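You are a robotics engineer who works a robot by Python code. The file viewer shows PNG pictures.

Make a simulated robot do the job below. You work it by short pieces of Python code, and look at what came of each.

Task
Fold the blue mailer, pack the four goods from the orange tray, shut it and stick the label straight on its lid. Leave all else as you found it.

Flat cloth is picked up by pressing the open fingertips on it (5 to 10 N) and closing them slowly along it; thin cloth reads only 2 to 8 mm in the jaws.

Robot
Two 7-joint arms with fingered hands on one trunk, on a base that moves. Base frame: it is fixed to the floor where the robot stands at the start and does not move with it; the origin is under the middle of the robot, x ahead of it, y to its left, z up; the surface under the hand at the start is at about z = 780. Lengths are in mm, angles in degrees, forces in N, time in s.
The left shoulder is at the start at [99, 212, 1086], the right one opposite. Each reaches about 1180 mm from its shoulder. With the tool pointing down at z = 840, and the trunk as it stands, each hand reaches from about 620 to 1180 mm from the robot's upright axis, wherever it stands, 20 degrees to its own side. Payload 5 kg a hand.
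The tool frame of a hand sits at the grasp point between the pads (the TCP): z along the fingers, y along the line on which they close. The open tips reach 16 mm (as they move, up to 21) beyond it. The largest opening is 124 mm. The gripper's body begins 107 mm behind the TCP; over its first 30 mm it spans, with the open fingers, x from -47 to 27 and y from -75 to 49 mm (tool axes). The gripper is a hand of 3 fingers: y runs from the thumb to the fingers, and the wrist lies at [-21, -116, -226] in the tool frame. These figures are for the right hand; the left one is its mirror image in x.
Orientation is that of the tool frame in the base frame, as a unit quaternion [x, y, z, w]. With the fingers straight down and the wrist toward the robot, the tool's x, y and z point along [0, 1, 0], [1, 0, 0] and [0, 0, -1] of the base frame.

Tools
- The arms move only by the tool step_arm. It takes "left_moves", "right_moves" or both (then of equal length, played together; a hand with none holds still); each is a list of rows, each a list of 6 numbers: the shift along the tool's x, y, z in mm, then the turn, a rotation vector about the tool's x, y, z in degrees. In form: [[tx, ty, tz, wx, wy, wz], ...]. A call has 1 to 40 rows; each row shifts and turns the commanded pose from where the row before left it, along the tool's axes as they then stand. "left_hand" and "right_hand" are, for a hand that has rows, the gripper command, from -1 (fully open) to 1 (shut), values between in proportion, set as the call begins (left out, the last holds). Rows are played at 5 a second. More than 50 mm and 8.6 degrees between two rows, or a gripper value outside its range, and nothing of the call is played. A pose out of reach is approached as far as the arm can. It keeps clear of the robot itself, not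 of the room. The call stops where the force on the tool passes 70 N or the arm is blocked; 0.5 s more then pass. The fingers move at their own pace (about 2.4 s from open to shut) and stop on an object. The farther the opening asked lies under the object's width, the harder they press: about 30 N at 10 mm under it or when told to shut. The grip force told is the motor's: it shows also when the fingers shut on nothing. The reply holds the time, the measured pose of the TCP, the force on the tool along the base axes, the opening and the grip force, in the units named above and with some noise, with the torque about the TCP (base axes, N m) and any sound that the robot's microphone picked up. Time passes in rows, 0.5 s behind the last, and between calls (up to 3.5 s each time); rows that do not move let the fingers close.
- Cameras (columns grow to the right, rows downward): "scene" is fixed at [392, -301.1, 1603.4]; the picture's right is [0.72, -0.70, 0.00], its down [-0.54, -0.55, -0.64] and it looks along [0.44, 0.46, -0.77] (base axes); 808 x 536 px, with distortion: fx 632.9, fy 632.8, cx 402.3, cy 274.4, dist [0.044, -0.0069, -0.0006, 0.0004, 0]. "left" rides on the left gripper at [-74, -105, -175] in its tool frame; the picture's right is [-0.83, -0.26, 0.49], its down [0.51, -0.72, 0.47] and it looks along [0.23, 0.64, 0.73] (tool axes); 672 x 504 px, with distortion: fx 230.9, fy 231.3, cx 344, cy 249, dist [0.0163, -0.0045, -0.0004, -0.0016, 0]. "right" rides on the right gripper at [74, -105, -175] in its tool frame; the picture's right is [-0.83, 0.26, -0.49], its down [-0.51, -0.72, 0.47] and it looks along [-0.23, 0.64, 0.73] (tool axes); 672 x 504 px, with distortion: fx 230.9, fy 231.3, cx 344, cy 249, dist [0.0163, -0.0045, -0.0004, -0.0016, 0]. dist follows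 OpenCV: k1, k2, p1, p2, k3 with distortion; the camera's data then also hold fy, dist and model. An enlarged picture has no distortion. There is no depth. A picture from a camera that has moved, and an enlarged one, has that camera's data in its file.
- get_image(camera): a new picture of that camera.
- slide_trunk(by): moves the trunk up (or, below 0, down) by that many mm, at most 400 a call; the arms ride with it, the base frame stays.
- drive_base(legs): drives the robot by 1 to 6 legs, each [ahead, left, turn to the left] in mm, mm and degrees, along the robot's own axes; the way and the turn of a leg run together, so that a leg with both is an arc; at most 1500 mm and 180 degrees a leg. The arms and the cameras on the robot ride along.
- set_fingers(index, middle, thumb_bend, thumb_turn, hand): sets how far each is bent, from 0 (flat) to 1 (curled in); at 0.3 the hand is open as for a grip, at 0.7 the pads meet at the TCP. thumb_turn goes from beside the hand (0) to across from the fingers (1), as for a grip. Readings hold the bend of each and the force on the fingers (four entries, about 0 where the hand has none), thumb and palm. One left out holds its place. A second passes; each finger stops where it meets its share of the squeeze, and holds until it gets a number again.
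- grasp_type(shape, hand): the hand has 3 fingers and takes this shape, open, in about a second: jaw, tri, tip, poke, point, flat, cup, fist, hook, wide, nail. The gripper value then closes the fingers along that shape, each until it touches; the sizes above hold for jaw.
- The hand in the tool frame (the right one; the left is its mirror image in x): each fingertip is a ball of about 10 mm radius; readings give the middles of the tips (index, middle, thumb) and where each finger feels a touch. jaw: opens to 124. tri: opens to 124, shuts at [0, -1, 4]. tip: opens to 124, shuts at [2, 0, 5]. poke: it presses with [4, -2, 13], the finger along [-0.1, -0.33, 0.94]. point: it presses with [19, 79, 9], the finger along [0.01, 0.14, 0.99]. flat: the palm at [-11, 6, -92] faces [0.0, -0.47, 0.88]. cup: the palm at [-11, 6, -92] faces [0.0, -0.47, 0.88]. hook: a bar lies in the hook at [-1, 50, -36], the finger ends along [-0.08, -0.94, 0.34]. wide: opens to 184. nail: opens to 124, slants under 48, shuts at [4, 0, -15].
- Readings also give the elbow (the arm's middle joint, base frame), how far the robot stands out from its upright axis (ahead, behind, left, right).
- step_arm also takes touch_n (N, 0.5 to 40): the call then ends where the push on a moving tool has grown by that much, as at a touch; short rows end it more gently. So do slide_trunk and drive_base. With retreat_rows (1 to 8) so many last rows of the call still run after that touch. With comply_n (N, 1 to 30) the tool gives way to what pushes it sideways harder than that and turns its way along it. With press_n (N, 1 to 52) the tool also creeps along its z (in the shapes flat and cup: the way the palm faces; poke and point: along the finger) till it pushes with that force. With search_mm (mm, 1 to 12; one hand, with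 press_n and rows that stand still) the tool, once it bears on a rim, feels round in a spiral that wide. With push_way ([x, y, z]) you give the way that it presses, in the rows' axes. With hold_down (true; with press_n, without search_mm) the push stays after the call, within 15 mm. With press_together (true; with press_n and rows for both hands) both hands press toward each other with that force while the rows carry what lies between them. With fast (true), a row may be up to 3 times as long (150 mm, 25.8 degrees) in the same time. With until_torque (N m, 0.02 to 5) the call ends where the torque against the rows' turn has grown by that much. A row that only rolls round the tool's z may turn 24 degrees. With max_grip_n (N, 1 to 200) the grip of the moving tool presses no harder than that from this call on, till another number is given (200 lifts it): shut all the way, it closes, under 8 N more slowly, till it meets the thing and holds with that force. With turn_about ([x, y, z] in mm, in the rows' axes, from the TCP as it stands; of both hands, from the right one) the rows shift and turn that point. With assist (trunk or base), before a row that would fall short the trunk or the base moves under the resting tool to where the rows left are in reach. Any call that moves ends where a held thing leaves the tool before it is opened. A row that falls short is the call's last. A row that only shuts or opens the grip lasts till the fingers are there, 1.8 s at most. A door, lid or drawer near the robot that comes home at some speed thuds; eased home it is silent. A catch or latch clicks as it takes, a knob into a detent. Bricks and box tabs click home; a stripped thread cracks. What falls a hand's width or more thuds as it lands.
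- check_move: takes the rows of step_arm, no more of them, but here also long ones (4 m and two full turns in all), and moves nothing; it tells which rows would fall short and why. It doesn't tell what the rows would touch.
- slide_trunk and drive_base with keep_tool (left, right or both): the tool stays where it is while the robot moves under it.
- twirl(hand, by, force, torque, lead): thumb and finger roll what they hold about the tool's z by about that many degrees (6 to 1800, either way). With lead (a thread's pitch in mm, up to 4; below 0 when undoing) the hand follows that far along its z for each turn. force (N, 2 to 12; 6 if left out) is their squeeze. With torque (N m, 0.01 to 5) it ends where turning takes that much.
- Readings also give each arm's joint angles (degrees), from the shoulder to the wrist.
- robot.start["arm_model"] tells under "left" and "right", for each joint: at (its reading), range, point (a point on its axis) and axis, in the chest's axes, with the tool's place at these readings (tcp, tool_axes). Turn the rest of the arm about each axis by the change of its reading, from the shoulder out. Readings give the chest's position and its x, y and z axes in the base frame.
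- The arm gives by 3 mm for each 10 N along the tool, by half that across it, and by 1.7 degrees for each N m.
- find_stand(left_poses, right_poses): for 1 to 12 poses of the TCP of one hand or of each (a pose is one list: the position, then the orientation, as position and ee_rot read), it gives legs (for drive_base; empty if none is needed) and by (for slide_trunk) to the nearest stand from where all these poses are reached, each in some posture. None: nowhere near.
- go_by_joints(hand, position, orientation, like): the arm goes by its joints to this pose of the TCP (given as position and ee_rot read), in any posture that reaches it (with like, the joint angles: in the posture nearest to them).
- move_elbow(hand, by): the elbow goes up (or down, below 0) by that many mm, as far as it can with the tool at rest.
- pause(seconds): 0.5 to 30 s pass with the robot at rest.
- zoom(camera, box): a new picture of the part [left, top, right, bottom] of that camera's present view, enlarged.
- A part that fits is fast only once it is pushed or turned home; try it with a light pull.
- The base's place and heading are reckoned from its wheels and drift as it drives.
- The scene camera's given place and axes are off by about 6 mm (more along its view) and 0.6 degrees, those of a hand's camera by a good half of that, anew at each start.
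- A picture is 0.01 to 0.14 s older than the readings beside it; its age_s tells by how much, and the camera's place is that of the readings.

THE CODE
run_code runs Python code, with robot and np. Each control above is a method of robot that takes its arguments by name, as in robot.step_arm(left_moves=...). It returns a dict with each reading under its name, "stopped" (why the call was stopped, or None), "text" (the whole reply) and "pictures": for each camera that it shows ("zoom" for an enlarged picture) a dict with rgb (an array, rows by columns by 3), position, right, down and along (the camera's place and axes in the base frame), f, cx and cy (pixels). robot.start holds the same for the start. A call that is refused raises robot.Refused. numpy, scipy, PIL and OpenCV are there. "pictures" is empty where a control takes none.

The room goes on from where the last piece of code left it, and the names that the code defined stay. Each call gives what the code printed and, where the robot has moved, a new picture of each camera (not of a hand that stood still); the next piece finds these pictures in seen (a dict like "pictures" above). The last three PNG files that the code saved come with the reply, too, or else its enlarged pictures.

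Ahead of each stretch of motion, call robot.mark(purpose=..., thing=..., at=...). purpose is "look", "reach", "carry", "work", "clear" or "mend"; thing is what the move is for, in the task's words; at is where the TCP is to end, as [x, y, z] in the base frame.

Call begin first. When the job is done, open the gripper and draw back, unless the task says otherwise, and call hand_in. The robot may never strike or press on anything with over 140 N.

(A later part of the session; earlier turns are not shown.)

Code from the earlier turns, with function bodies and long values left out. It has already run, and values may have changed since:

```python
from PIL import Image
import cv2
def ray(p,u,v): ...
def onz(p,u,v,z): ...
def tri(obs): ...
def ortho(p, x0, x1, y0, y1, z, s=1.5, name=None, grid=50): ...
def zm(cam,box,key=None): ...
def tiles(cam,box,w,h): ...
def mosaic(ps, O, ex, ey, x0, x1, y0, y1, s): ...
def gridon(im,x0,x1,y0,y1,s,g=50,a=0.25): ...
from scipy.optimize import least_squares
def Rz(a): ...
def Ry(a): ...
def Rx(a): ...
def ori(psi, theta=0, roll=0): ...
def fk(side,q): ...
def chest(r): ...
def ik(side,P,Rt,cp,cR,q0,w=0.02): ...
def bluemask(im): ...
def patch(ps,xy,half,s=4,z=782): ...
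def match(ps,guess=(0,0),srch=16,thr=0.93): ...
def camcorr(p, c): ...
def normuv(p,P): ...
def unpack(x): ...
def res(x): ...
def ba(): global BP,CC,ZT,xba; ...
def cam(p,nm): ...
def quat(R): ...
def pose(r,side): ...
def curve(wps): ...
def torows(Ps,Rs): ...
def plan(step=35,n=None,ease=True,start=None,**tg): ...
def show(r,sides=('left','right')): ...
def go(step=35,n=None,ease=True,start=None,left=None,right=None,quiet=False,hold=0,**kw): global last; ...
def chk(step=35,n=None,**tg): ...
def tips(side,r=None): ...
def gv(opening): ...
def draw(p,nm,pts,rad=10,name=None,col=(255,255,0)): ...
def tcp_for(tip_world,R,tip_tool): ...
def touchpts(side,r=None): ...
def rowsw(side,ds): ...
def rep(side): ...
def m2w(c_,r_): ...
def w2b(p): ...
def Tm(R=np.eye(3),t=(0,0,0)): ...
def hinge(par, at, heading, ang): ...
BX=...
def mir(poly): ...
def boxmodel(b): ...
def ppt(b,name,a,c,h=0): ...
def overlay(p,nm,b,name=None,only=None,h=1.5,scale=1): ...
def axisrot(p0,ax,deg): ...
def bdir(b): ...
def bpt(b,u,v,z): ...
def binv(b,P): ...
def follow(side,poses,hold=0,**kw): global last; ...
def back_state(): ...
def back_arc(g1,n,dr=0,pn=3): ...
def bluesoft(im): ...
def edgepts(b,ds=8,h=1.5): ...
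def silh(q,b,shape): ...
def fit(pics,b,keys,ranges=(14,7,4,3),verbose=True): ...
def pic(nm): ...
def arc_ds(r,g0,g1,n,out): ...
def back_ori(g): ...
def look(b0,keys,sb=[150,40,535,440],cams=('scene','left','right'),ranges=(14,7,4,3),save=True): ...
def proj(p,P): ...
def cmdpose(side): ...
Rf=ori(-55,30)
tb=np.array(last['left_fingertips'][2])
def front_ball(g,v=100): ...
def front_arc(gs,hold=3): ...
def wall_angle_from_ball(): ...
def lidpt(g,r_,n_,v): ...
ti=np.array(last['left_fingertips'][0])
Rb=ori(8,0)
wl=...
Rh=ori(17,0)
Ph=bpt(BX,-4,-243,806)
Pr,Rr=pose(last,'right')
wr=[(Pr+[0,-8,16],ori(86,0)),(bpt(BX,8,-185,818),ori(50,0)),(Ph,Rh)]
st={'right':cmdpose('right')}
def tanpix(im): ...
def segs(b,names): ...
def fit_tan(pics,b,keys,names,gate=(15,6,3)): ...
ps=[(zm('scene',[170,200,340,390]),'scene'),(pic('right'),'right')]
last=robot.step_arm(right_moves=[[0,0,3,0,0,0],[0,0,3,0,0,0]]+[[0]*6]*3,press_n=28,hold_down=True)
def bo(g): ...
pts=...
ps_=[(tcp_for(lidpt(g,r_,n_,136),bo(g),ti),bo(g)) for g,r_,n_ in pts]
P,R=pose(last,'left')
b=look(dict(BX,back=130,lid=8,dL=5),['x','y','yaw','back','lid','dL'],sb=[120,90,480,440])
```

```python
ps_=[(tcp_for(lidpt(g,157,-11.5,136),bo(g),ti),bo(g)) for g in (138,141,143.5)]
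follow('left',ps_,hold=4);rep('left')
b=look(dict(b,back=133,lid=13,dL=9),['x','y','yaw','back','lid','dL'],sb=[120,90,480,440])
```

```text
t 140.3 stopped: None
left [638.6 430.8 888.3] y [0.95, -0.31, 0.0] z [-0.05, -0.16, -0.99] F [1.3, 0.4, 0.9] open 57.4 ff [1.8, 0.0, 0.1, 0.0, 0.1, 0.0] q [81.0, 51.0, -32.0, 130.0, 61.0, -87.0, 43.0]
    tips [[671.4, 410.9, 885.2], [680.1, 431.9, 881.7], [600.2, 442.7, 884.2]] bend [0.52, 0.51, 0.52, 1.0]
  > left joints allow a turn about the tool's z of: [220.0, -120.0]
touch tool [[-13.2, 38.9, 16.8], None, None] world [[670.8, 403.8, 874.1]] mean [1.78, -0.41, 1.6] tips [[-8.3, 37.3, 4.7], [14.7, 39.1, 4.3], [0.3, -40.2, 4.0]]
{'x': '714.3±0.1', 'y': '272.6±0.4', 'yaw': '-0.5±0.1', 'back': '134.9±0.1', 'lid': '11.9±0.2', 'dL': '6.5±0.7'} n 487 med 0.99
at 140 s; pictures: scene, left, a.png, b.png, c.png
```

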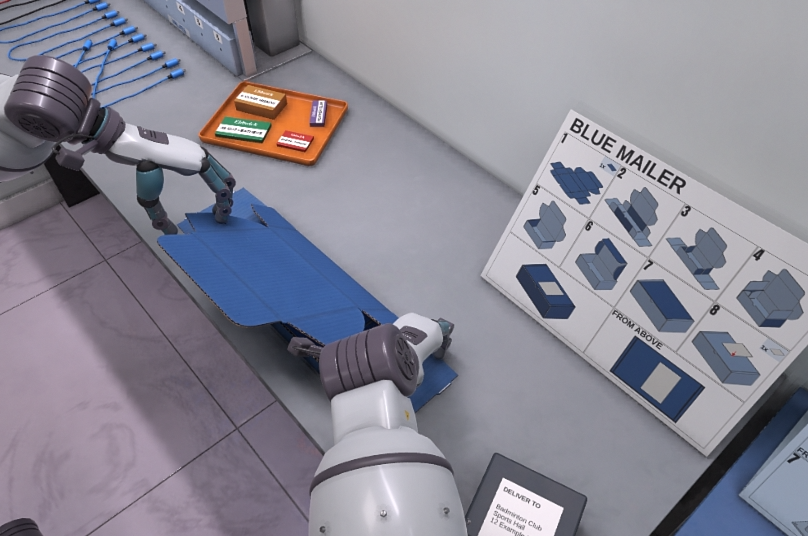

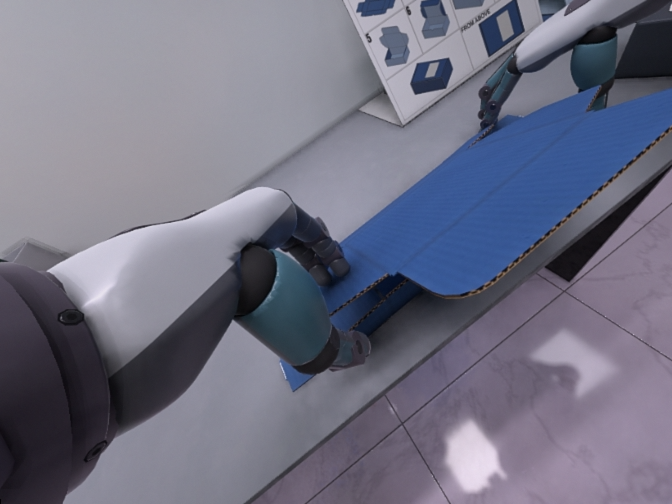

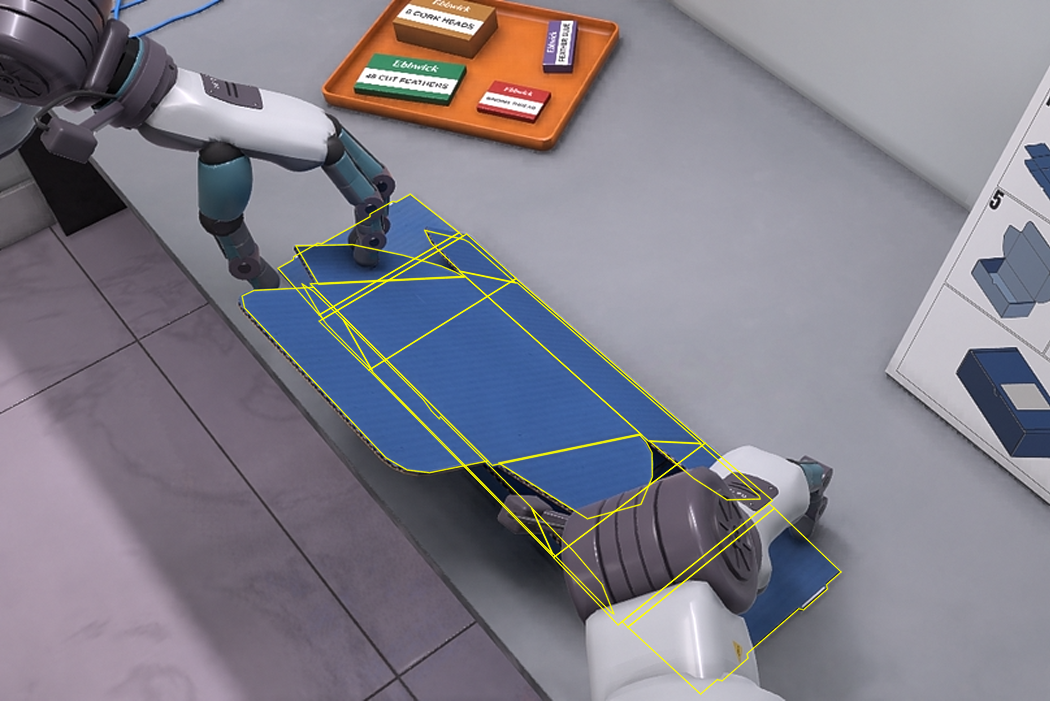

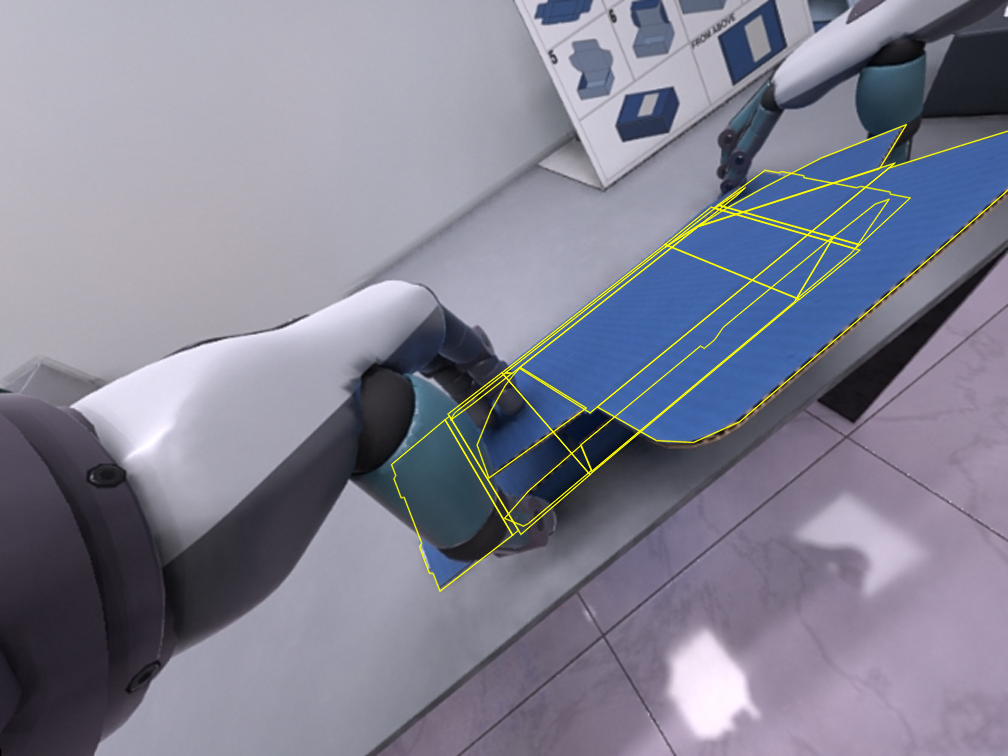

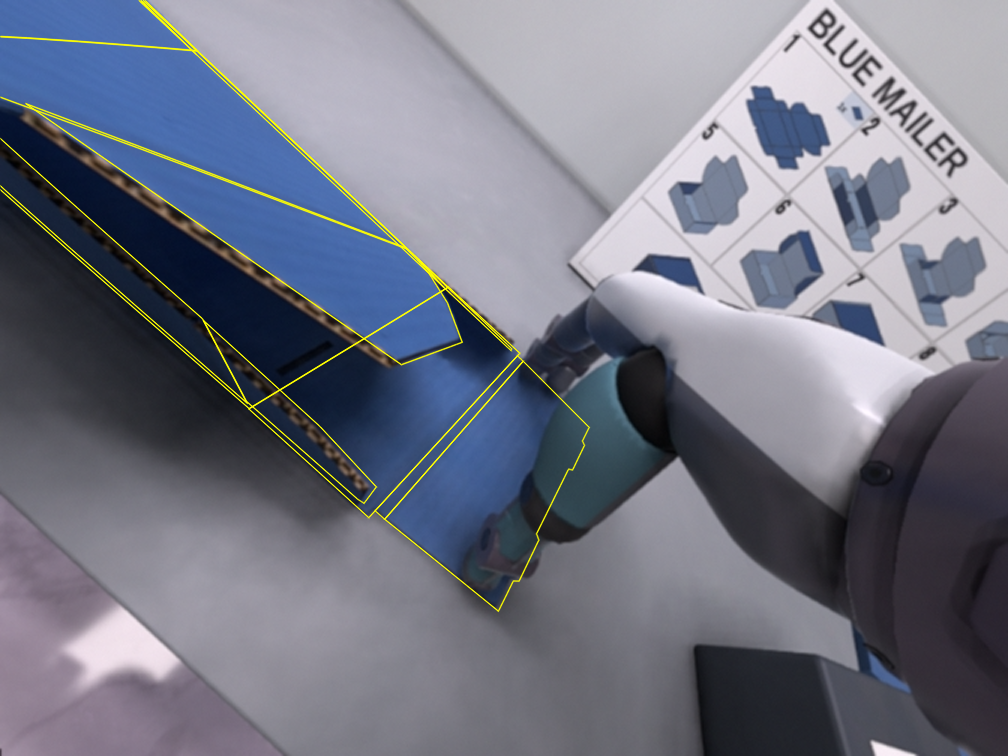

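```python
BX.update(x=714.4,y=272.6,yaw=-0.5,back=81,lid=0,dL=2);U,V=bdir(BX)
ps_=[(tcp_for(lidpt(g,r_,-11.5,136),bo(g),ti),bo(g)) for g,r_ in ((139,158),(130,160),(119,162),(108,165),(97,168),(88,171),(81,174),(76,176))]
robot.mark(purpose='clear',thing='blue mailer',at=ps_[-1][0].tolist())
follow('left',ps_);show(last,('left',))
JAW={'left':np.array([[-8.7,71.1,4.6],[15.4,70.7,4.9],[-0.3,-71.7,2.3]]),'right':np.array([[9.4,70.5,3.9],[-16.1,72.1,5.3],[-0.8,-72.3,1.7]])}
def ear_pose(b,side,which,phi,d,gap=0,hh=32):
    sg=1 if side=='left' else -1;su=1 if which=='B' else -1
    R=ori(b['yaw']-90*sg,0);w=b['back' if which=='B' else 'front']
    hu=76.8+hh/np.tan(np.radians(w));c,s=np.cos(np.radians(phi)),np.sin(np.radians(phi))
    # distance from the wall (toward the middle) and v of the pushing ball
    a=d*s-(11.5+gap)*c;v=120.8+d*c+(11.5+gap)*s
    # index is the finger nearer the robot in both hands
    far=0 if which=='B' else 1;k=far if phi<=90 else 1-far
    return tcp_for(bpt(b,su*(hu-a),sg*v,781.5+hh),R,JAW[side][k]),R
EARS=[(8,62),(22,62),(38,62),(54,62),(68,62),(80,62),(90,62),(101,41),(113,45),(125,49),(135,52),(142,53)]
P,R=pose(last,'left');Pe,Re=ear_pose(BX,'left','B',0,64,gap=8)
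wl=[(P+V*50+U*4,ori(-5,0,-6)),(bpt(BX,105,245,900),ori(-55,0)),(Pe+V*6+[0,0,22],Re),(Pe,Re)]
robot.mark(purpose='reach',thing='blue mailer',at=Pe.tolist())
go(left=wl,left_hand=-1,step=28)
b=look(BX,['x','y','yaw','back','lid','dL'],sb=[120,60,500,440])
```

```text
t 142.4 stopped: None
left [804.9 410.7 953.2] y [0.99, 0.13, -0.01] z [0.02, -0.16, -0.99] F [0.5, 0.4, -0.8] open 57.6 ff [0.0, 0.2, 0.1, 0.0, 0.1, 0.1] q [98.0, 36.0, -42.0, 109.0, 45.0, -100.0, 57.0]
    tips [[843.1, 406.8, 948.7], [841.8, 429.6, 946.4], [765.1, 405.0, 949.4]] bend [0.52, 0.51, 0.52, 1.0]
  > left joints allow a turn about the tool's z of: [220.0, -120.0]
t 147.1 stopped: None
left [824.8 526.7 817.7] y [-0.0, -1.0, -0.0] z [-0.0, 0.0, -1.0] F [0.8, 0.0, 0.9] open 123.2 ff [0.4, 0.0, 0.0, 0.0, 0.0, 0.0] q [95.0, 38.0, -40.0, 76.0, 92.0, -94.0, -62.0]
    tips [[815.9, 456.7, 812.4], [840.9, 454.8, 812.0], [825.5, 599.4, 815.9]] bend [0.3, 0.3, 0.3, 0.97]
  > left joints allow a turn about the tool's z of: [110.0, -220.0]
{'x': '704.8±0.1', 'y': '270.5±0.3', 'yaw': '1.5±0.1', 'back': '56.6±0.5', 'lid': '29.7±0.8', 'dL': '-717.6±1.2'} n 370 med 0.83
at 147 s; pictures: scene, left, a.png, b.png, c.png
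```

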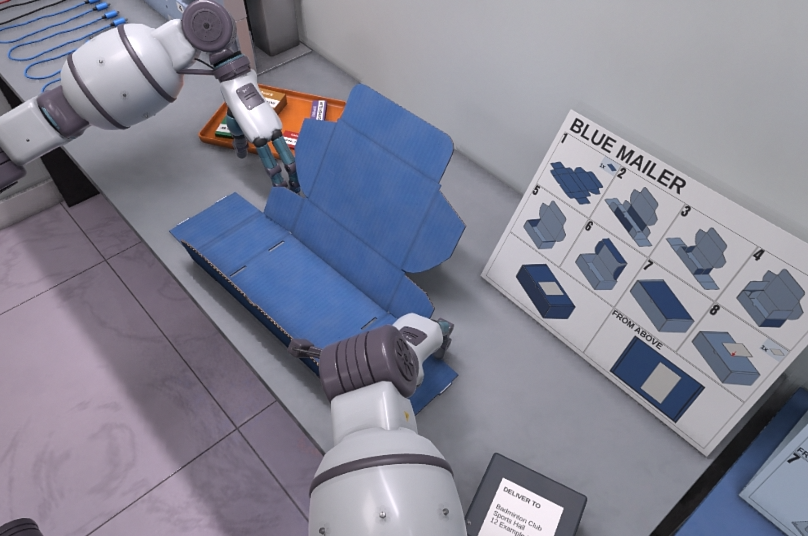

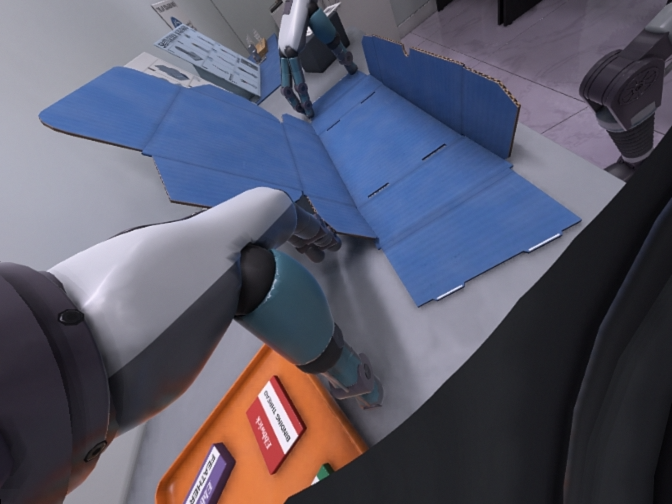

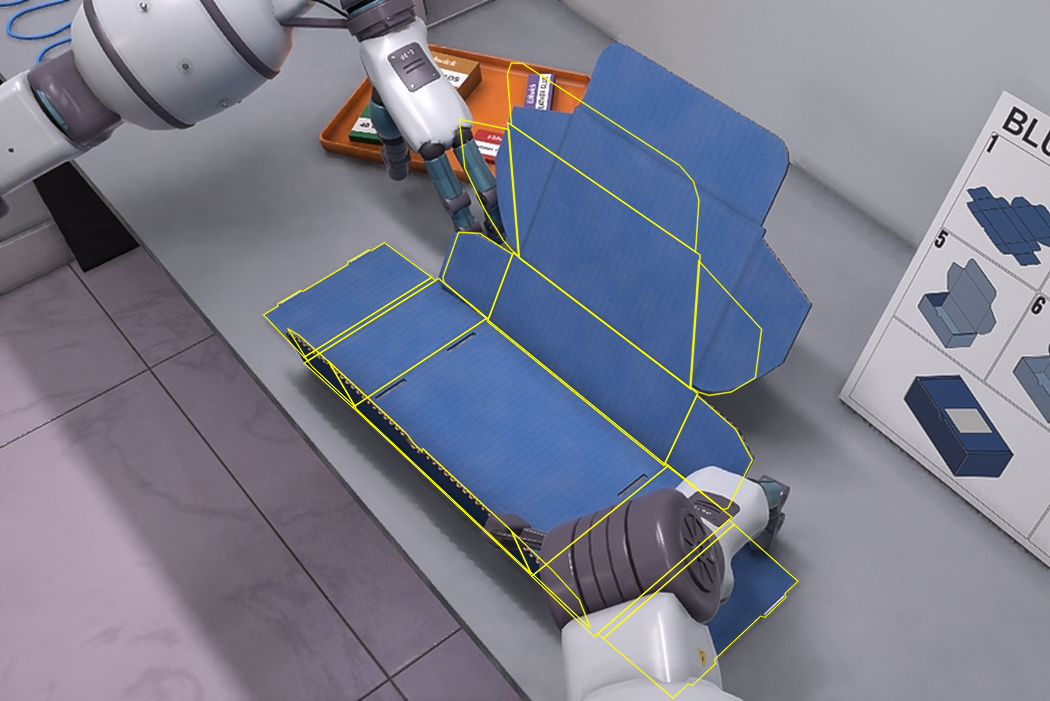

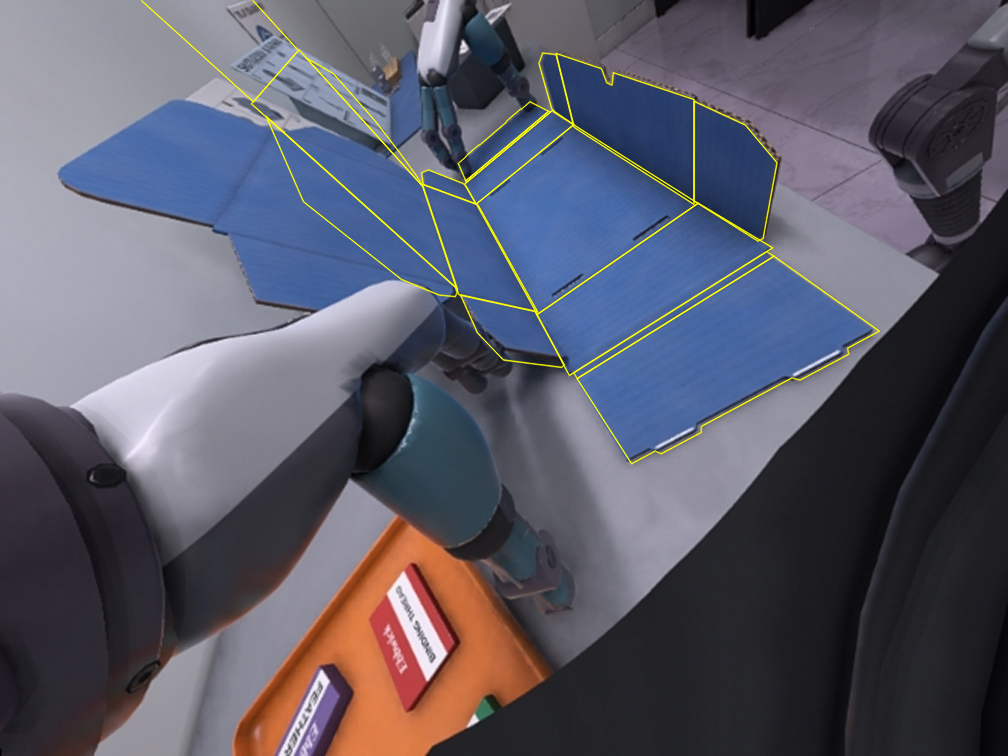

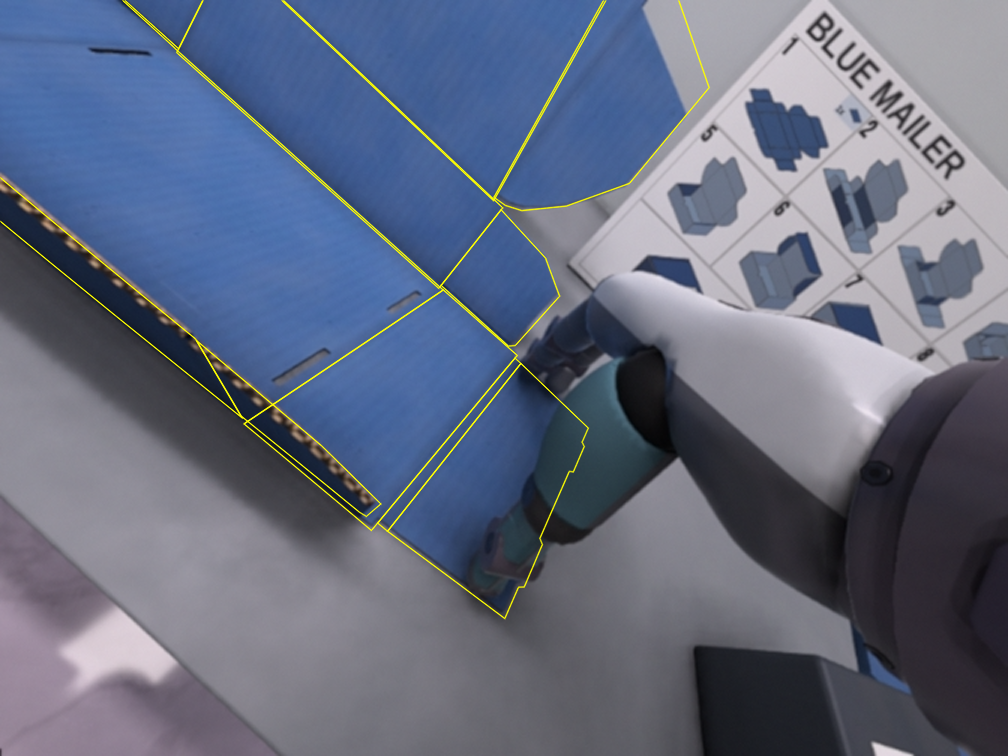

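```python
b=look(dict(BX,x=705,y=270.5,yaw=1.5,back=58,lid=0,dL=2),['x','y','yaw','back','lid','dL','eBL','tuck'],sb=[120,60,500,440])
b=fit_tan([(zm('scene',[160,200,340,390]),'scene'),(pic('right'),'right'),(pic('left'),'left')],b,['front','eFL','eFR'],['front','eFL','eFR'])
last=robot.pause(seconds=0.5);rep('left');rep('right')
Image.fromarray(zm('left',[260,170,400,280])['rgb']).save('c.png')
```

```text
{'x': '704.8±0.1', 'y': '269.6±0.2', 'yaw': '1.5±0.0', 'back': '57.5±0.5', 'lid': '-1.0±0.8', 'dL': '3.6±0.6', 'eBL': '6.6±0.5', 'tuck': '0.2±0.6'} n 519 med 0.78
tan {'front': 83.2, 'eFL': -1.5, 'eFR': -0.3} [500, 500, 151] 0.69
t 147.6 stopped: None
left [824.8 527.  818. ] y [-0.01, -1.0, -0.01] z [0.0, 0.01, -1.0] F [-0.3, 0.3, 0.5] open 123.1 ff [0.3, 0.0, 0.0, 0.1, 0.1, 0.0] q [95.0, 38.0, -40.0, 76.0, 92.0, -94.0, -62.0]
    tips [[815.7, 458.5, 812.3], [840.8, 455.1, 812.1], [825.6, 599.7, 816.5]] bend [0.31, 0.3, 0.3, 0.97]
touch tool None world [] mean [-0.16, 0.15, 0.39] tips [[-8.7, 68.6, 5.3], [16.4, 71.8, 5.5], [0.4, -72.7, 1.9]]
t 147.6 stopped: None
right [716.6  33.2 796.1] y [0.97, 0.26, 0.03] z [0.03, -0.0, -1.0] F [-1.7, -2.7, 27.8] open 111.7 ff [0.4, 17.5, 0.0, 0.0, 10.1, 0.0] q [98.0, 64.0, -66.0, 121.0, 53.0, -66.0, 43.0]
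    tips [[778.3, 57.7, 794.1], [783.6, 34.7, 794.2], [650.0, 11.0, 791.1]] bend [0.33, 0.35, 0.34, 0.99]
touch tool [None, [-9.2, 66.3, 13.9], [-3.8, -71.4, 11.4]] world [[783.4, 41.4, 784.0], [648.9, 11.1, 782.9]] mean [-1.82, -2.11, 27.5] tips [[7.8, 65.9, 3.7], [-15.8, 65.1, 3.7], [-4.2, -70.2, 3.2]]
at 148 s; pictures: scene, a.png, b.png, c.png
```

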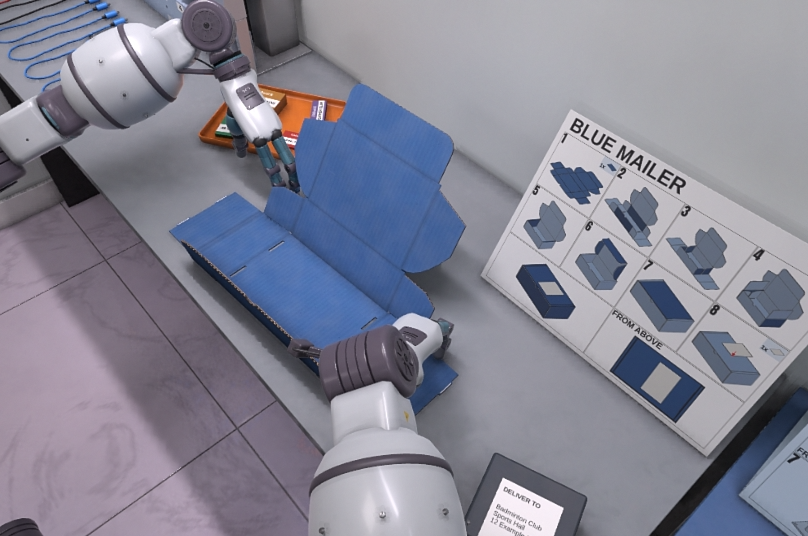

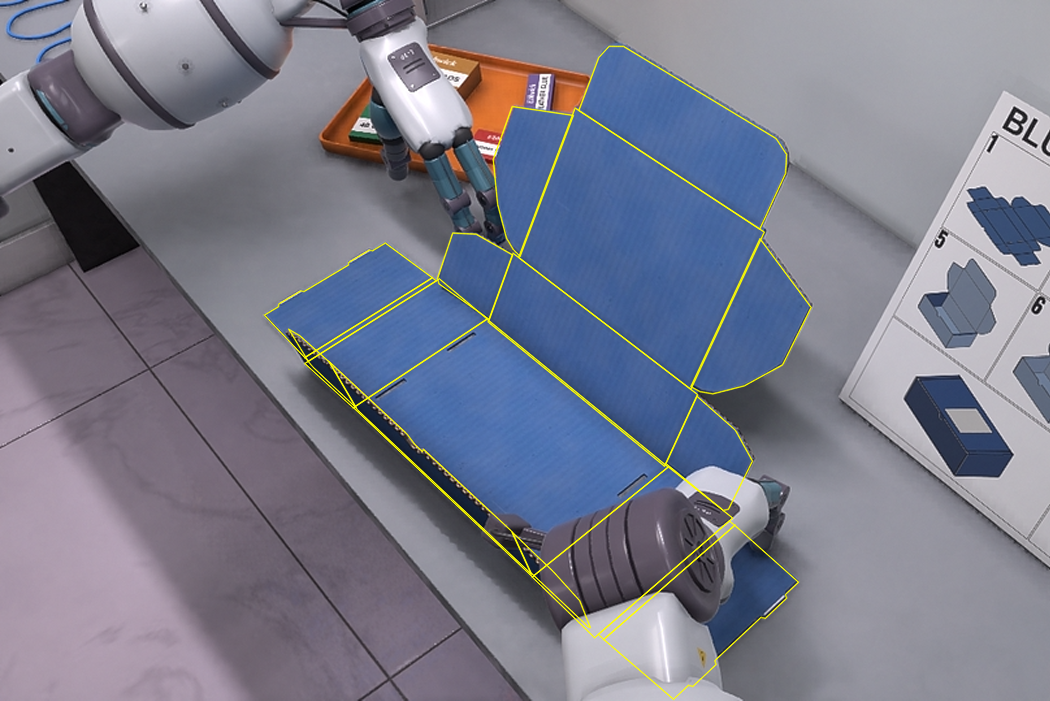

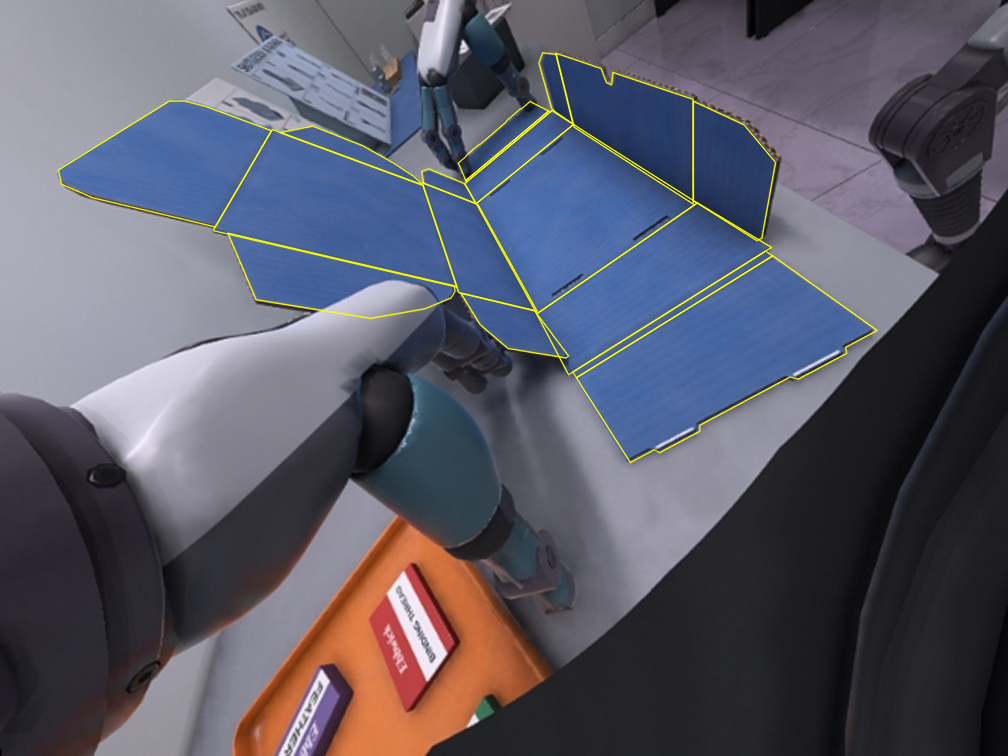

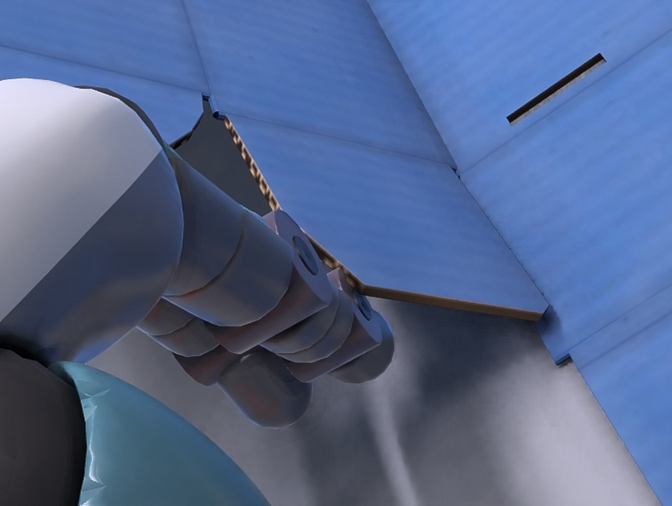

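```python
BX.update({k:b[k] for k in ('x','y','yaw','back','front')});BX.update(lid=-1,dL=2);U,V=bdir(BX)
FJ={0.0:[(131,-24),(111,-35),(84,-50)],0.3:[(71,4.6),(61,-16),(51,-45)],0.51:[(39,5),(50,-15),(52,-45)],0.7:[(10,5),(30,-7),(46,-35)],1.0:[(-4,-60),(6,-40),(34,-30)]}
TJ={0.3:[(-72,2),(-71,-22),(-68,-55)],0.51:[(-40,4.5),(-49,-18),(-57,-52)],0.7:[(-11,4),(-27,-13),(-47,-48)]}
def lerpd(D,x):
    ks=sorted(D);A=np.array([D[k] for k in ks],float);return np.array([[np.interp(x,ks,A[:,i,j]) for j in (0,1)] for i in range(A.shape[1])])
def handmodel(side,bi=0.3,bm=None,bt=None):
    bm=bi if bm is None else bm;bt=bi if bt is None else bt;sx=1 if side=='left' else -1;out=[]
    def chain(nm,pts,rs):
        for i in range(len(pts)-1):
            a=np.array(pts[i],float);c=np.array(pts[i+1],float);n=max(2,int(np.linalg.norm(c-a)/7))
            for t in np.linspace(0,1,n):
                p=a+(c-a)*t;out.append((nm+(str(i) if not(i==0 and t==0) else 'tip'),p*[sx,1,1],rs[i]+(rs[i+1]-rs[i])*t))
    for nm,x,bb in (('index',-8.7,bi),('middle',15.4,bm)):
        J=lerpd(FJ,bb);chain(nm,[(x,*J[0]),(x,*J[1]),(x,*J[2]),(x,28,-82)],[10,11,12,12])
    J=lerpd(TJ,bt);chain('thumb',[(0,*J[0]),(0,*J[1]),(0,*J[2]),(0,-55,-105)],[10,13,16,22])
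    chain('palm',[(-6,22,-92),(2,-55,-150)],[19,24]);chain('palm',[(18,22,-92),(26,-55,-150)],[19,24])
    chain('wrist',[(21,-70,-165),(21,-92,-194),(21,-116,-226)],[38,45,62]);chain('cam',[(-74,-105,-175),(0,-90,-190)],[22,10])
    return [o[0] for o in out],np.array([o[1] for o in out]),np.array([o[2] for o in out])
def polydist(Pw,T,poly):
    L=(Pw-T[:3,3])@T[:3,:3];c=np.float32(poly)
    d2=np.array([min(0,cv2.pointPolygonTest(c,(float(x),float(y)),True)) for x,y in L[:,:2]])
    return np.hypot(d2,np.maximum(np.abs(L[:,2])-1.5,0))
def clear(side,P,R,b,hm,thr=6,skip=()):
    nm,pts,rad=hm;Pw=np.array(P)+pts@R.T;o={}
    for k,(T,poly) in boxmodel(b).items():
        if k in skip: continue
        d=polydist(Pw,T,poly)-rad;i=d.argmin()
        if d[i]<thr: o[k]=(nm[i],round(float(d[i]),1))
    d=Pw[:,2]-rad-780;i=d.argmin()
    if d[i]<thr: o['table']=(nm[i],round(float(d[i]),1))
    return o
def ear_pose(b,side,which,phi,d,gap=0,hh=35,dw=(15,9)):
    sg=1 if side=='left' else -1;key='e'+which+('L' if sg>0 else 'R');wk='back' if which=='B' else 'front'
    c=np.cos(np.radians(phi));bb=dict(b,**{key:phi,wk:min(91,b[wk]+(dw[0]*c if c>0 else dw[1]*c/0.71))})
    T,poly=boxmodel(bb)[key];s=np.sign(poly[3][1]);R=ori(b['yaw']-90*sg,0)
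    k=int(np.argmax([(R@JAW[side][j])@T[:3,2] for j in (0,1)]))
    if abs(phi-90)<1: k=0 if which=='B' else 1
    return tcp_for((T@np.array([d,s*hh,-11.5-gap,1]))[:3],R,JAW[side][k]),R,bb
HL=handmodel('left');HR=handmodel('right')
print(clear('left',*pose(last,'left'),dict(BX,eBL=6.6),HL))
EARS=[(10,62),(24,62),(39,62),(54,62),(68,62),(80,62),(90,62),(101,44),(113,46),(125,49),(135,51),(141,52)]
for w in 'BF':
  for phi,d in EARS:
    P,R,bb=ear_pose(dict(BX,eBL=75),'left',w,phi,d,hh=32);print(w,phi,binv(BX,P+R@JAW['left'][0]),clear('left',P,R,bb,HL))
```

```text
{'eBL': ('index0', 2.5)}
B 10 [ 87.1 183.9 811.8] {'eBL': ('index0', -5.4)}
B 24 [ 73.2 182.1 816.5] {'eBL': ('index0', -2.9)}
B 39 [ 60.1 176.2 822.1] {'eBL': ('index0', -0.2)}
B 54 [ 49.9 166.5 828.2] {'eBL': ('indextip', 0.1)}
B 68 [ 43.9 154.7 834.1] {'eBL': ('indextip', 0.1)}
B 80 [ 41.6 142.9 838.7] {'eBL': ('indextip', 0.1)}
B 90 [ 41.7 132.3 841.8] {'eBL': ('indextip', 0.1)}
B 101 [ 33.8 123.3 834. ] {'eBL': ('middletip', -0.3)}
B 113 [ 35.  113.  835.7] {'eBL': ('middletip', -0.2)}
B 125 [ 37.3 101.7 836.3] {'eBL': ('middletip', -0.1)}
B 135 [ 40.8  92.5 835. ] {'eBL': ('middletip', -0.1)}
B 141 [ 43.5  87.2 833.5] {'eBL': ('middletip', -0.0)}
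F 10 [-100.9  183.5  813.8] {'eFL': ('middletip', -0.0)}
F 24 [-85.6 181.7 813.5] {'eFL': ('middletip', -0.1)}
F 39 [-70.3 175.8 813.3] {'eFL': ('middletip', -0.2)}
F 54 [-56.9 166.1 813. ] {'eFL': ('middletip', -0.2)}
F 68 [-48.4 154.3 814.9] {'eFL': ('middletip', -0.3)}
F 80 [-44.4 142.5 818.1] {'eFL': ('middletip', -0.3)}
F 90 [-43.1 131.9 821. ] {'eFL': ('indextip', -0.3)}
F 101 [-37.2 123.7 820.4] {'eFL': ('indextip', 0.1)}
F 113 [-37.5 113.4 822.4] {'eFL': ('indextip', 0.1)}
F 125 [-39.3 102.1 823.9] {'eFL': ('indextip', 0.1)}
F 135 [-43.   92.9 824.3] {'eFL': ('indextip', 0.1)}
F 141 [-46.1  87.6 824.1] {'eFL': ('indextip', 0.1)}
at 148 s; pictures: none, as the robot has not moved
```

```python
ps_=[ear_pose(BX,'left','B',phi,d,hh=32)[:2] for phi,d in EARS]
ps_=[((pose(last,'left')[0]+ps_[0][0])/2,ps_[0][1])]+ps_
robot.mark(purpose='work',thing='blue mailer',at=ps_[-1][0].tolist())
follow('left',ps_,hold=4);rep('left')
ps=[(zm('scene',[200,120,400,300]),'scene'),(pic('left'),'left'),(pic('right'),'right')]
b=fit(ps+[(zm('scene',[120,60,500,440]),'scene')],dict(BX,back=50,eBL=135),['x','y','yaw','back','lid'])
b=fit_tan(ps,b,['eBL'],['eBL'])
overlay(ps[0][0],'scene',b,'a.png',only=['eBL','back']);overlay(ps[1][0],'left',b,'b.png',only=['eBL','back'],scale=1.5);
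```

```text
t 151.2 stopped: None
left [755.5 427.9 838.4] y [0.02, -1.0, 0.01] z [-0.0, -0.01, -1.0] F [-1.1, -0.7, 0.8] open 122.1 ff [0.0, 0.7, 0.0, 0.0, 0.1, 0.1] q [91.0, 38.0, -40.0, 94.0, 91.0, -90.0, -45.0]
    tips [[747.6, 356.8, 834.6], [771.7, 356.6, 834.6], [754.1, 500.6, 835.9]] bend [0.3, 0.3, 0.3, 0.97]
  > left joints allow a turn about the tool's z of: [130.0, -200.0]
touch tool [None, [20.7, 75.0, 15.7], None] world [[777.9, 353.3, 823.2]] mean [-0.67, 0.75, 0.6] tips [[-9.6, 70.9, 4.4], [14.5, 71.6, 4.3], [0.4, -72.7, 1.9]]
{'x': '705.6±0.1', 'y': '269.2±0.2', 'yaw': '1.6±0.0', 'back': '54.8±0.3', 'lid': '-0.1±0.4'} n 566 med 0.93
tan {'eBL': 145.9} [150, 0, 44] 0.49
at 151 s; pictures: scene, left, a.png, b.png
```

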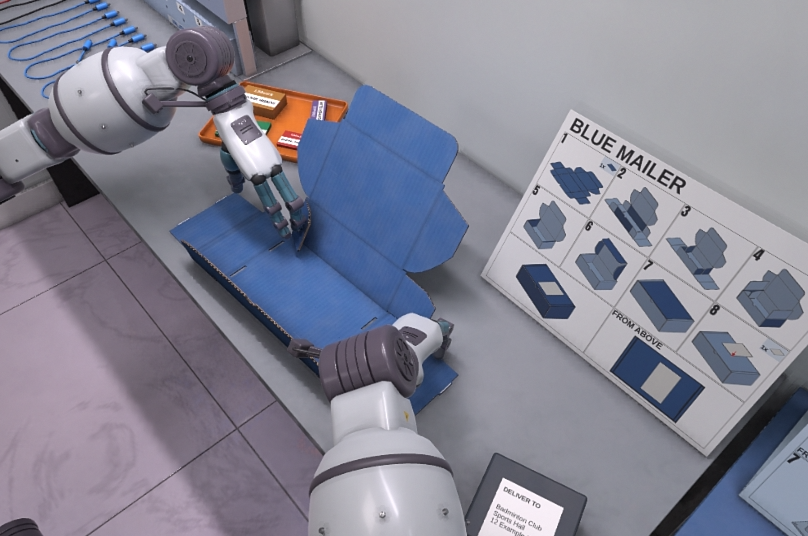

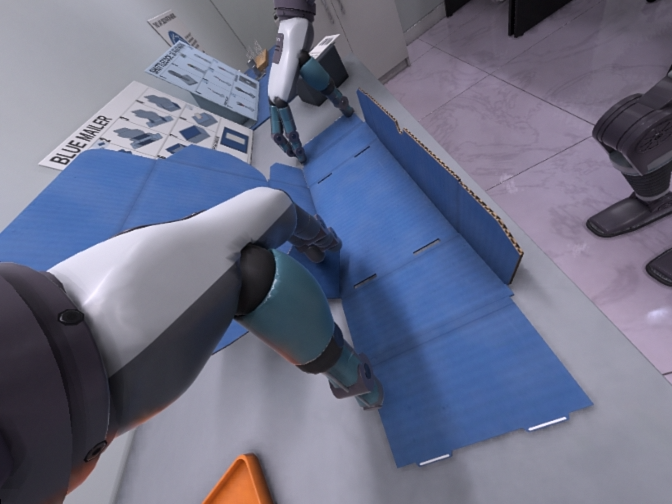

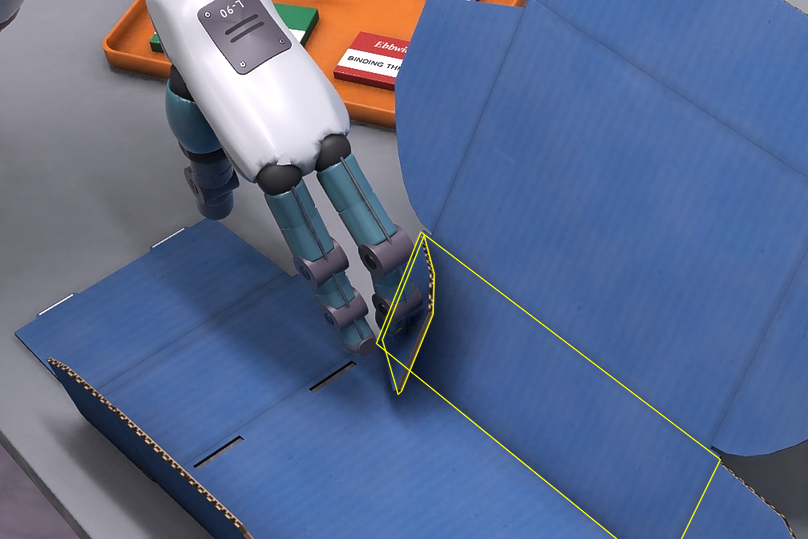

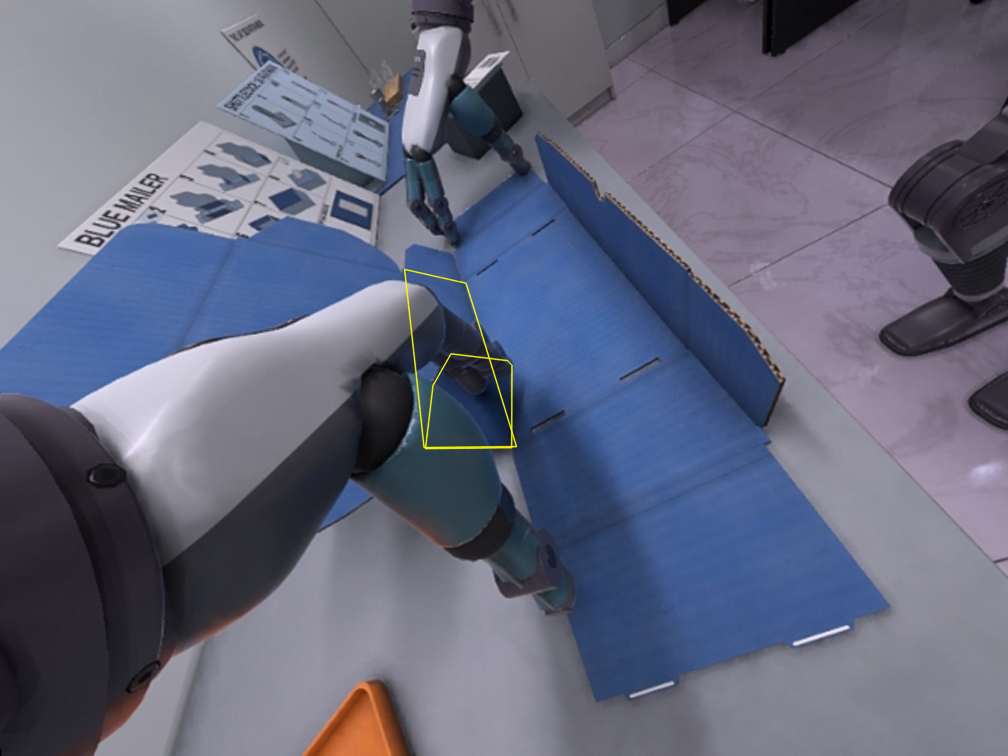

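```python
BX.update(x=b['x'],y=b['y'],yaw=b['yaw']);U,V=bdir(BX)
Re=ori(BX['yaw']-90,0)
def fing(u,v,z,side='left',R=None): return tcp_for(bpt(BX,u,v,z),Re if R is None else R,JAW[side][0]),(Re if R is None else R)
robot.mark(purpose='reach',thing='blue mailer',at=fing(-120,186,814)[0].tolist())
go(left=[fing(33,108,835),fing(22,140,834),fing(0,172,830)],step=14,hold=2)
ps=[(zm('scene',[200,120,400,300]),'scene'),(pic('left'),'left'),(pic('right'),'right')]
b=fit(ps+[(zm('scene',[120,60,500,440]),'scene')],dict(BX,back=60,eBL=88),['x','y','yaw','back','lid'])
b=fit_tan(ps,b,['eBL'],['eBL'],gate=(25,10,4))
overlay(ps[0][0],'scene',b,'a.png',only=['eBL','back']);overlay(ps[1][0],'left',b,'b.png',only=['eBL','back'],scale=1.5);
```

```text
t 153.3 stopped: None
left [707.1 513.4 836. ] y [0.03, -1.0, -0.01] z [0.01, 0.01, -1.0] F [0.1, -0.3, -0.7] open 122.1 ff [0.1, 0.1, 0.0, 0.0, 0.0, 0.0] q [85.0, 48.0, -35.0, 100.0, 95.0, -91.0, -48.0]
    tips [[699.4, 442.3, 831.1], [724.7, 441.6, 831.8], [705.6, 586.1, 834.5]] bend [0.3, 0.3, 0.3, 0.97]
  > left joints allow a turn about the tool's z of: [140.0, -200.0]
{'x': '705.4±0.1', 'y': '269.7±0.2', 'yaw': '1.6±0.0', 'back': '54.4±0.3', 'lid': '-0.3±0.4'} n 552 med 0.75
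tan {'eBL': 75.4} [56, 0, 0] 0.18
at 153 s; pictures: scene, left, a.png, b.png
```

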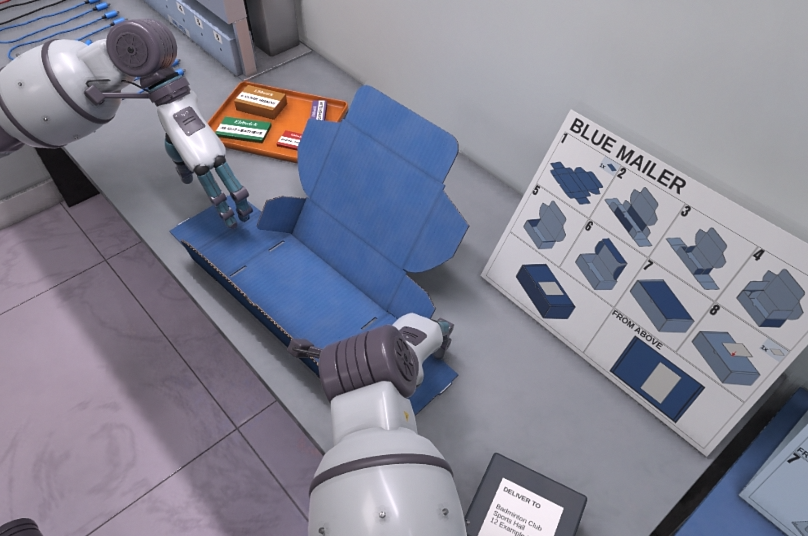

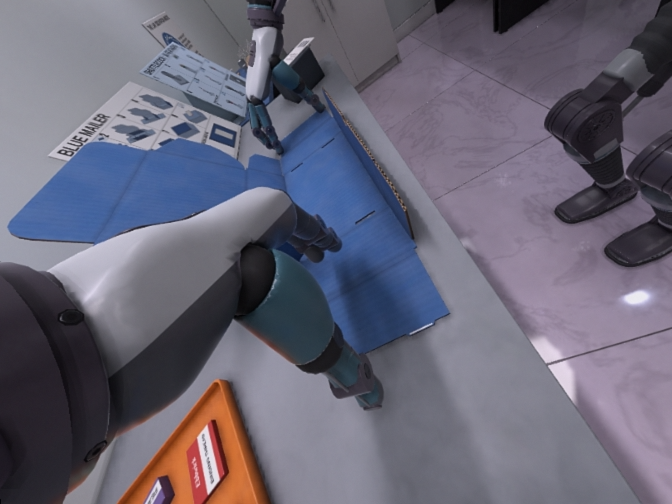

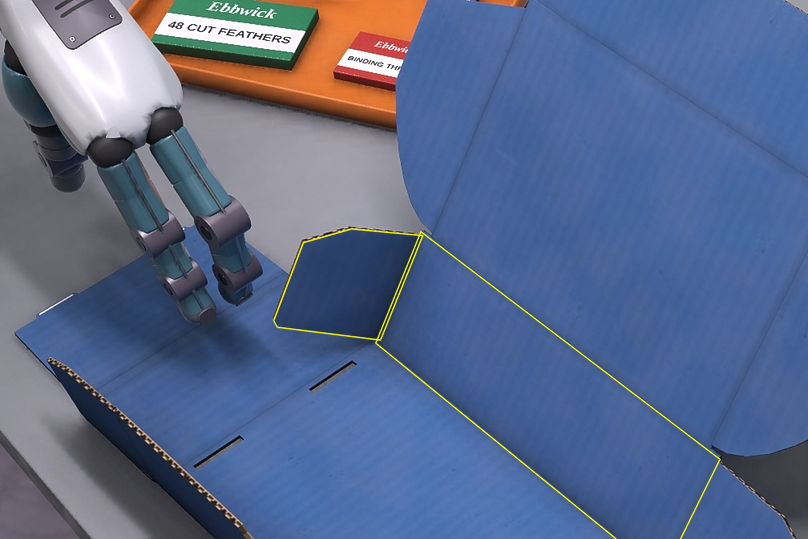

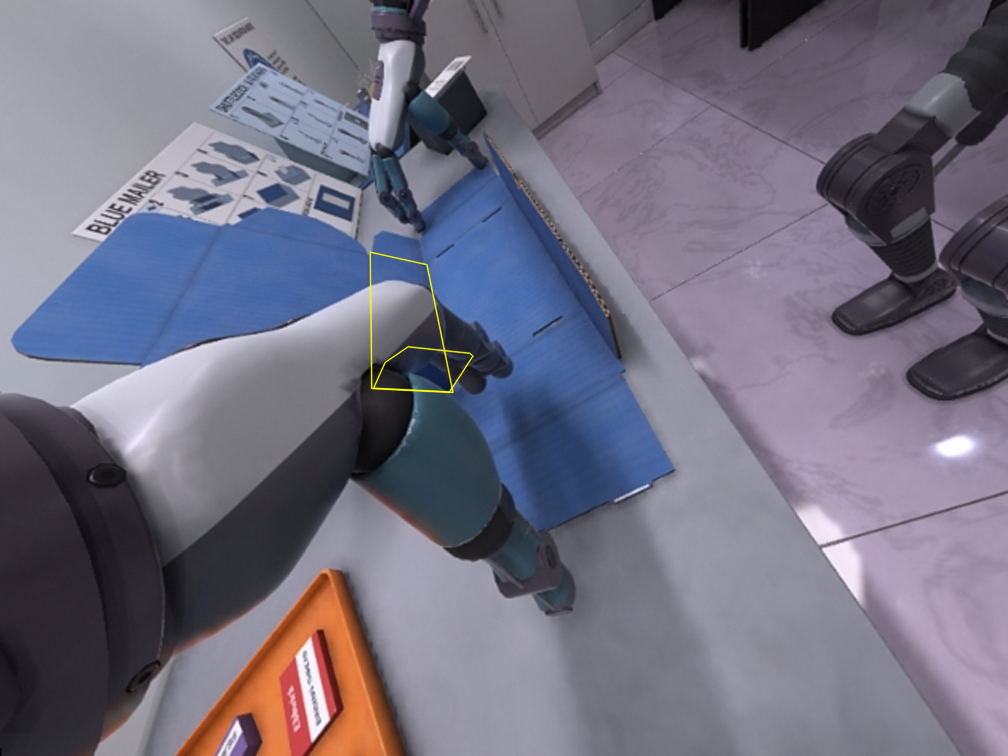

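```python
BX.update(back=54.4,eBL=75.4)
EARF=[(0,63),(12,62),(26,62),(40,62),(54,62),(68,62),(80,62),(90,62),(101,44),(113,46),(125,49),(137,51),(147,53),(155,54)]
pf=[ear_pose(BX,'left','F',phi,d,hh=32,dw=(8,4)) for phi,d in EARF]
for P,R,bb in pf[-3:]: print(clear('left',P,R,bb,HL))
wl=[fing(-45,208,822),fing(-95,215,816),fing(-124,198,814),(pf[0][0]-U*5,Re)]
mv=plan(step=20,left=wl,ease=False)['left_moves']+torows([pf[0][0]-U*5]+[p[0] for p in pf[1:]],[Re]*len(pf))+[[0]*6]*6
print(len(mv),robot.check_move(left_moves=mv)['text'])
robot.mark(purpose='work',thing='blue mailer',at=pf[-1][0].tolist())
last=robot.step_arm(left_moves=mv);rep('left')
ps=[(zm('scene',[150,150,350,330]),'scene'),(pic('left'),'left'),(pic('right'),'right')]
b=fit(ps+[(zm('scene',[120,60,500,440]),'scene')],dict(BX,eFL=150,front=80),['x','y','yaw','back','lid'])
b=fit_tan(ps,b,['eFL','front'],['eFL','front'],gate=(15,8,4))
overlay(ps[0][0],'scene',b,'a.png',only=['eFL','front']);
```

```text
{'eFL': ('indextip', 0.1)}
{'eFL': ('indextip', 0.1)}
{'eFL': ('indextip', 0.0)}
27 every row is in reach
left fingertips at the last pose, as now bent (base frame): [[652.0, 345.0, 820.0], [677.0, 344.0, 820.0], [657.0, 489.0, 821.0]]
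t 159.2 stopped: None
left [657.5 419.6 826. ] y [-0.01, -1.0, 0.03] z [-0.01, -0.03, -1.0] F [-6.0, 21.9, 4.2] open 114.1 ff [49.5, 30.9, 0.0, 0.0, 0.0, 0.0] q [83.0, 45.0, -38.0, 109.0, 93.0, -87.0, -39.0]
    tips [[650.2, 369.0, 820.3], [668.7, 344.6, 824.2], [658.7, 492.2, 821.9]] bend [0.43, 0.28, 0.33, 0.97]
  > left joints allow a turn about the tool's z of: [150.0, -180.0]
touch tool [[-10.7, 60.3, -11.0], [13.5, 68.5, 4.2], None] world [[646.2, 359.8, 838.9], [670.1, 350.8, 823.7]] mean [-5.15, 18.55, 4.66] tips [[-6.6, 50.5, 7.3], [12.1, 74.8, 3.9], [0.4, -72.7, 1.9]]
{'x': '698.0±0.3', 'y': '260.9±0.3', 'yaw': '4.2±0.1', 'back': '54.8±0.5', 'lid': '0.1±0.8'} n 267 med 1.29
tan {'eFL': 111.0, 'front': 85.2} [425, 153, 325] 0.89
at 159 s; pictures: scene, left, a.png
```

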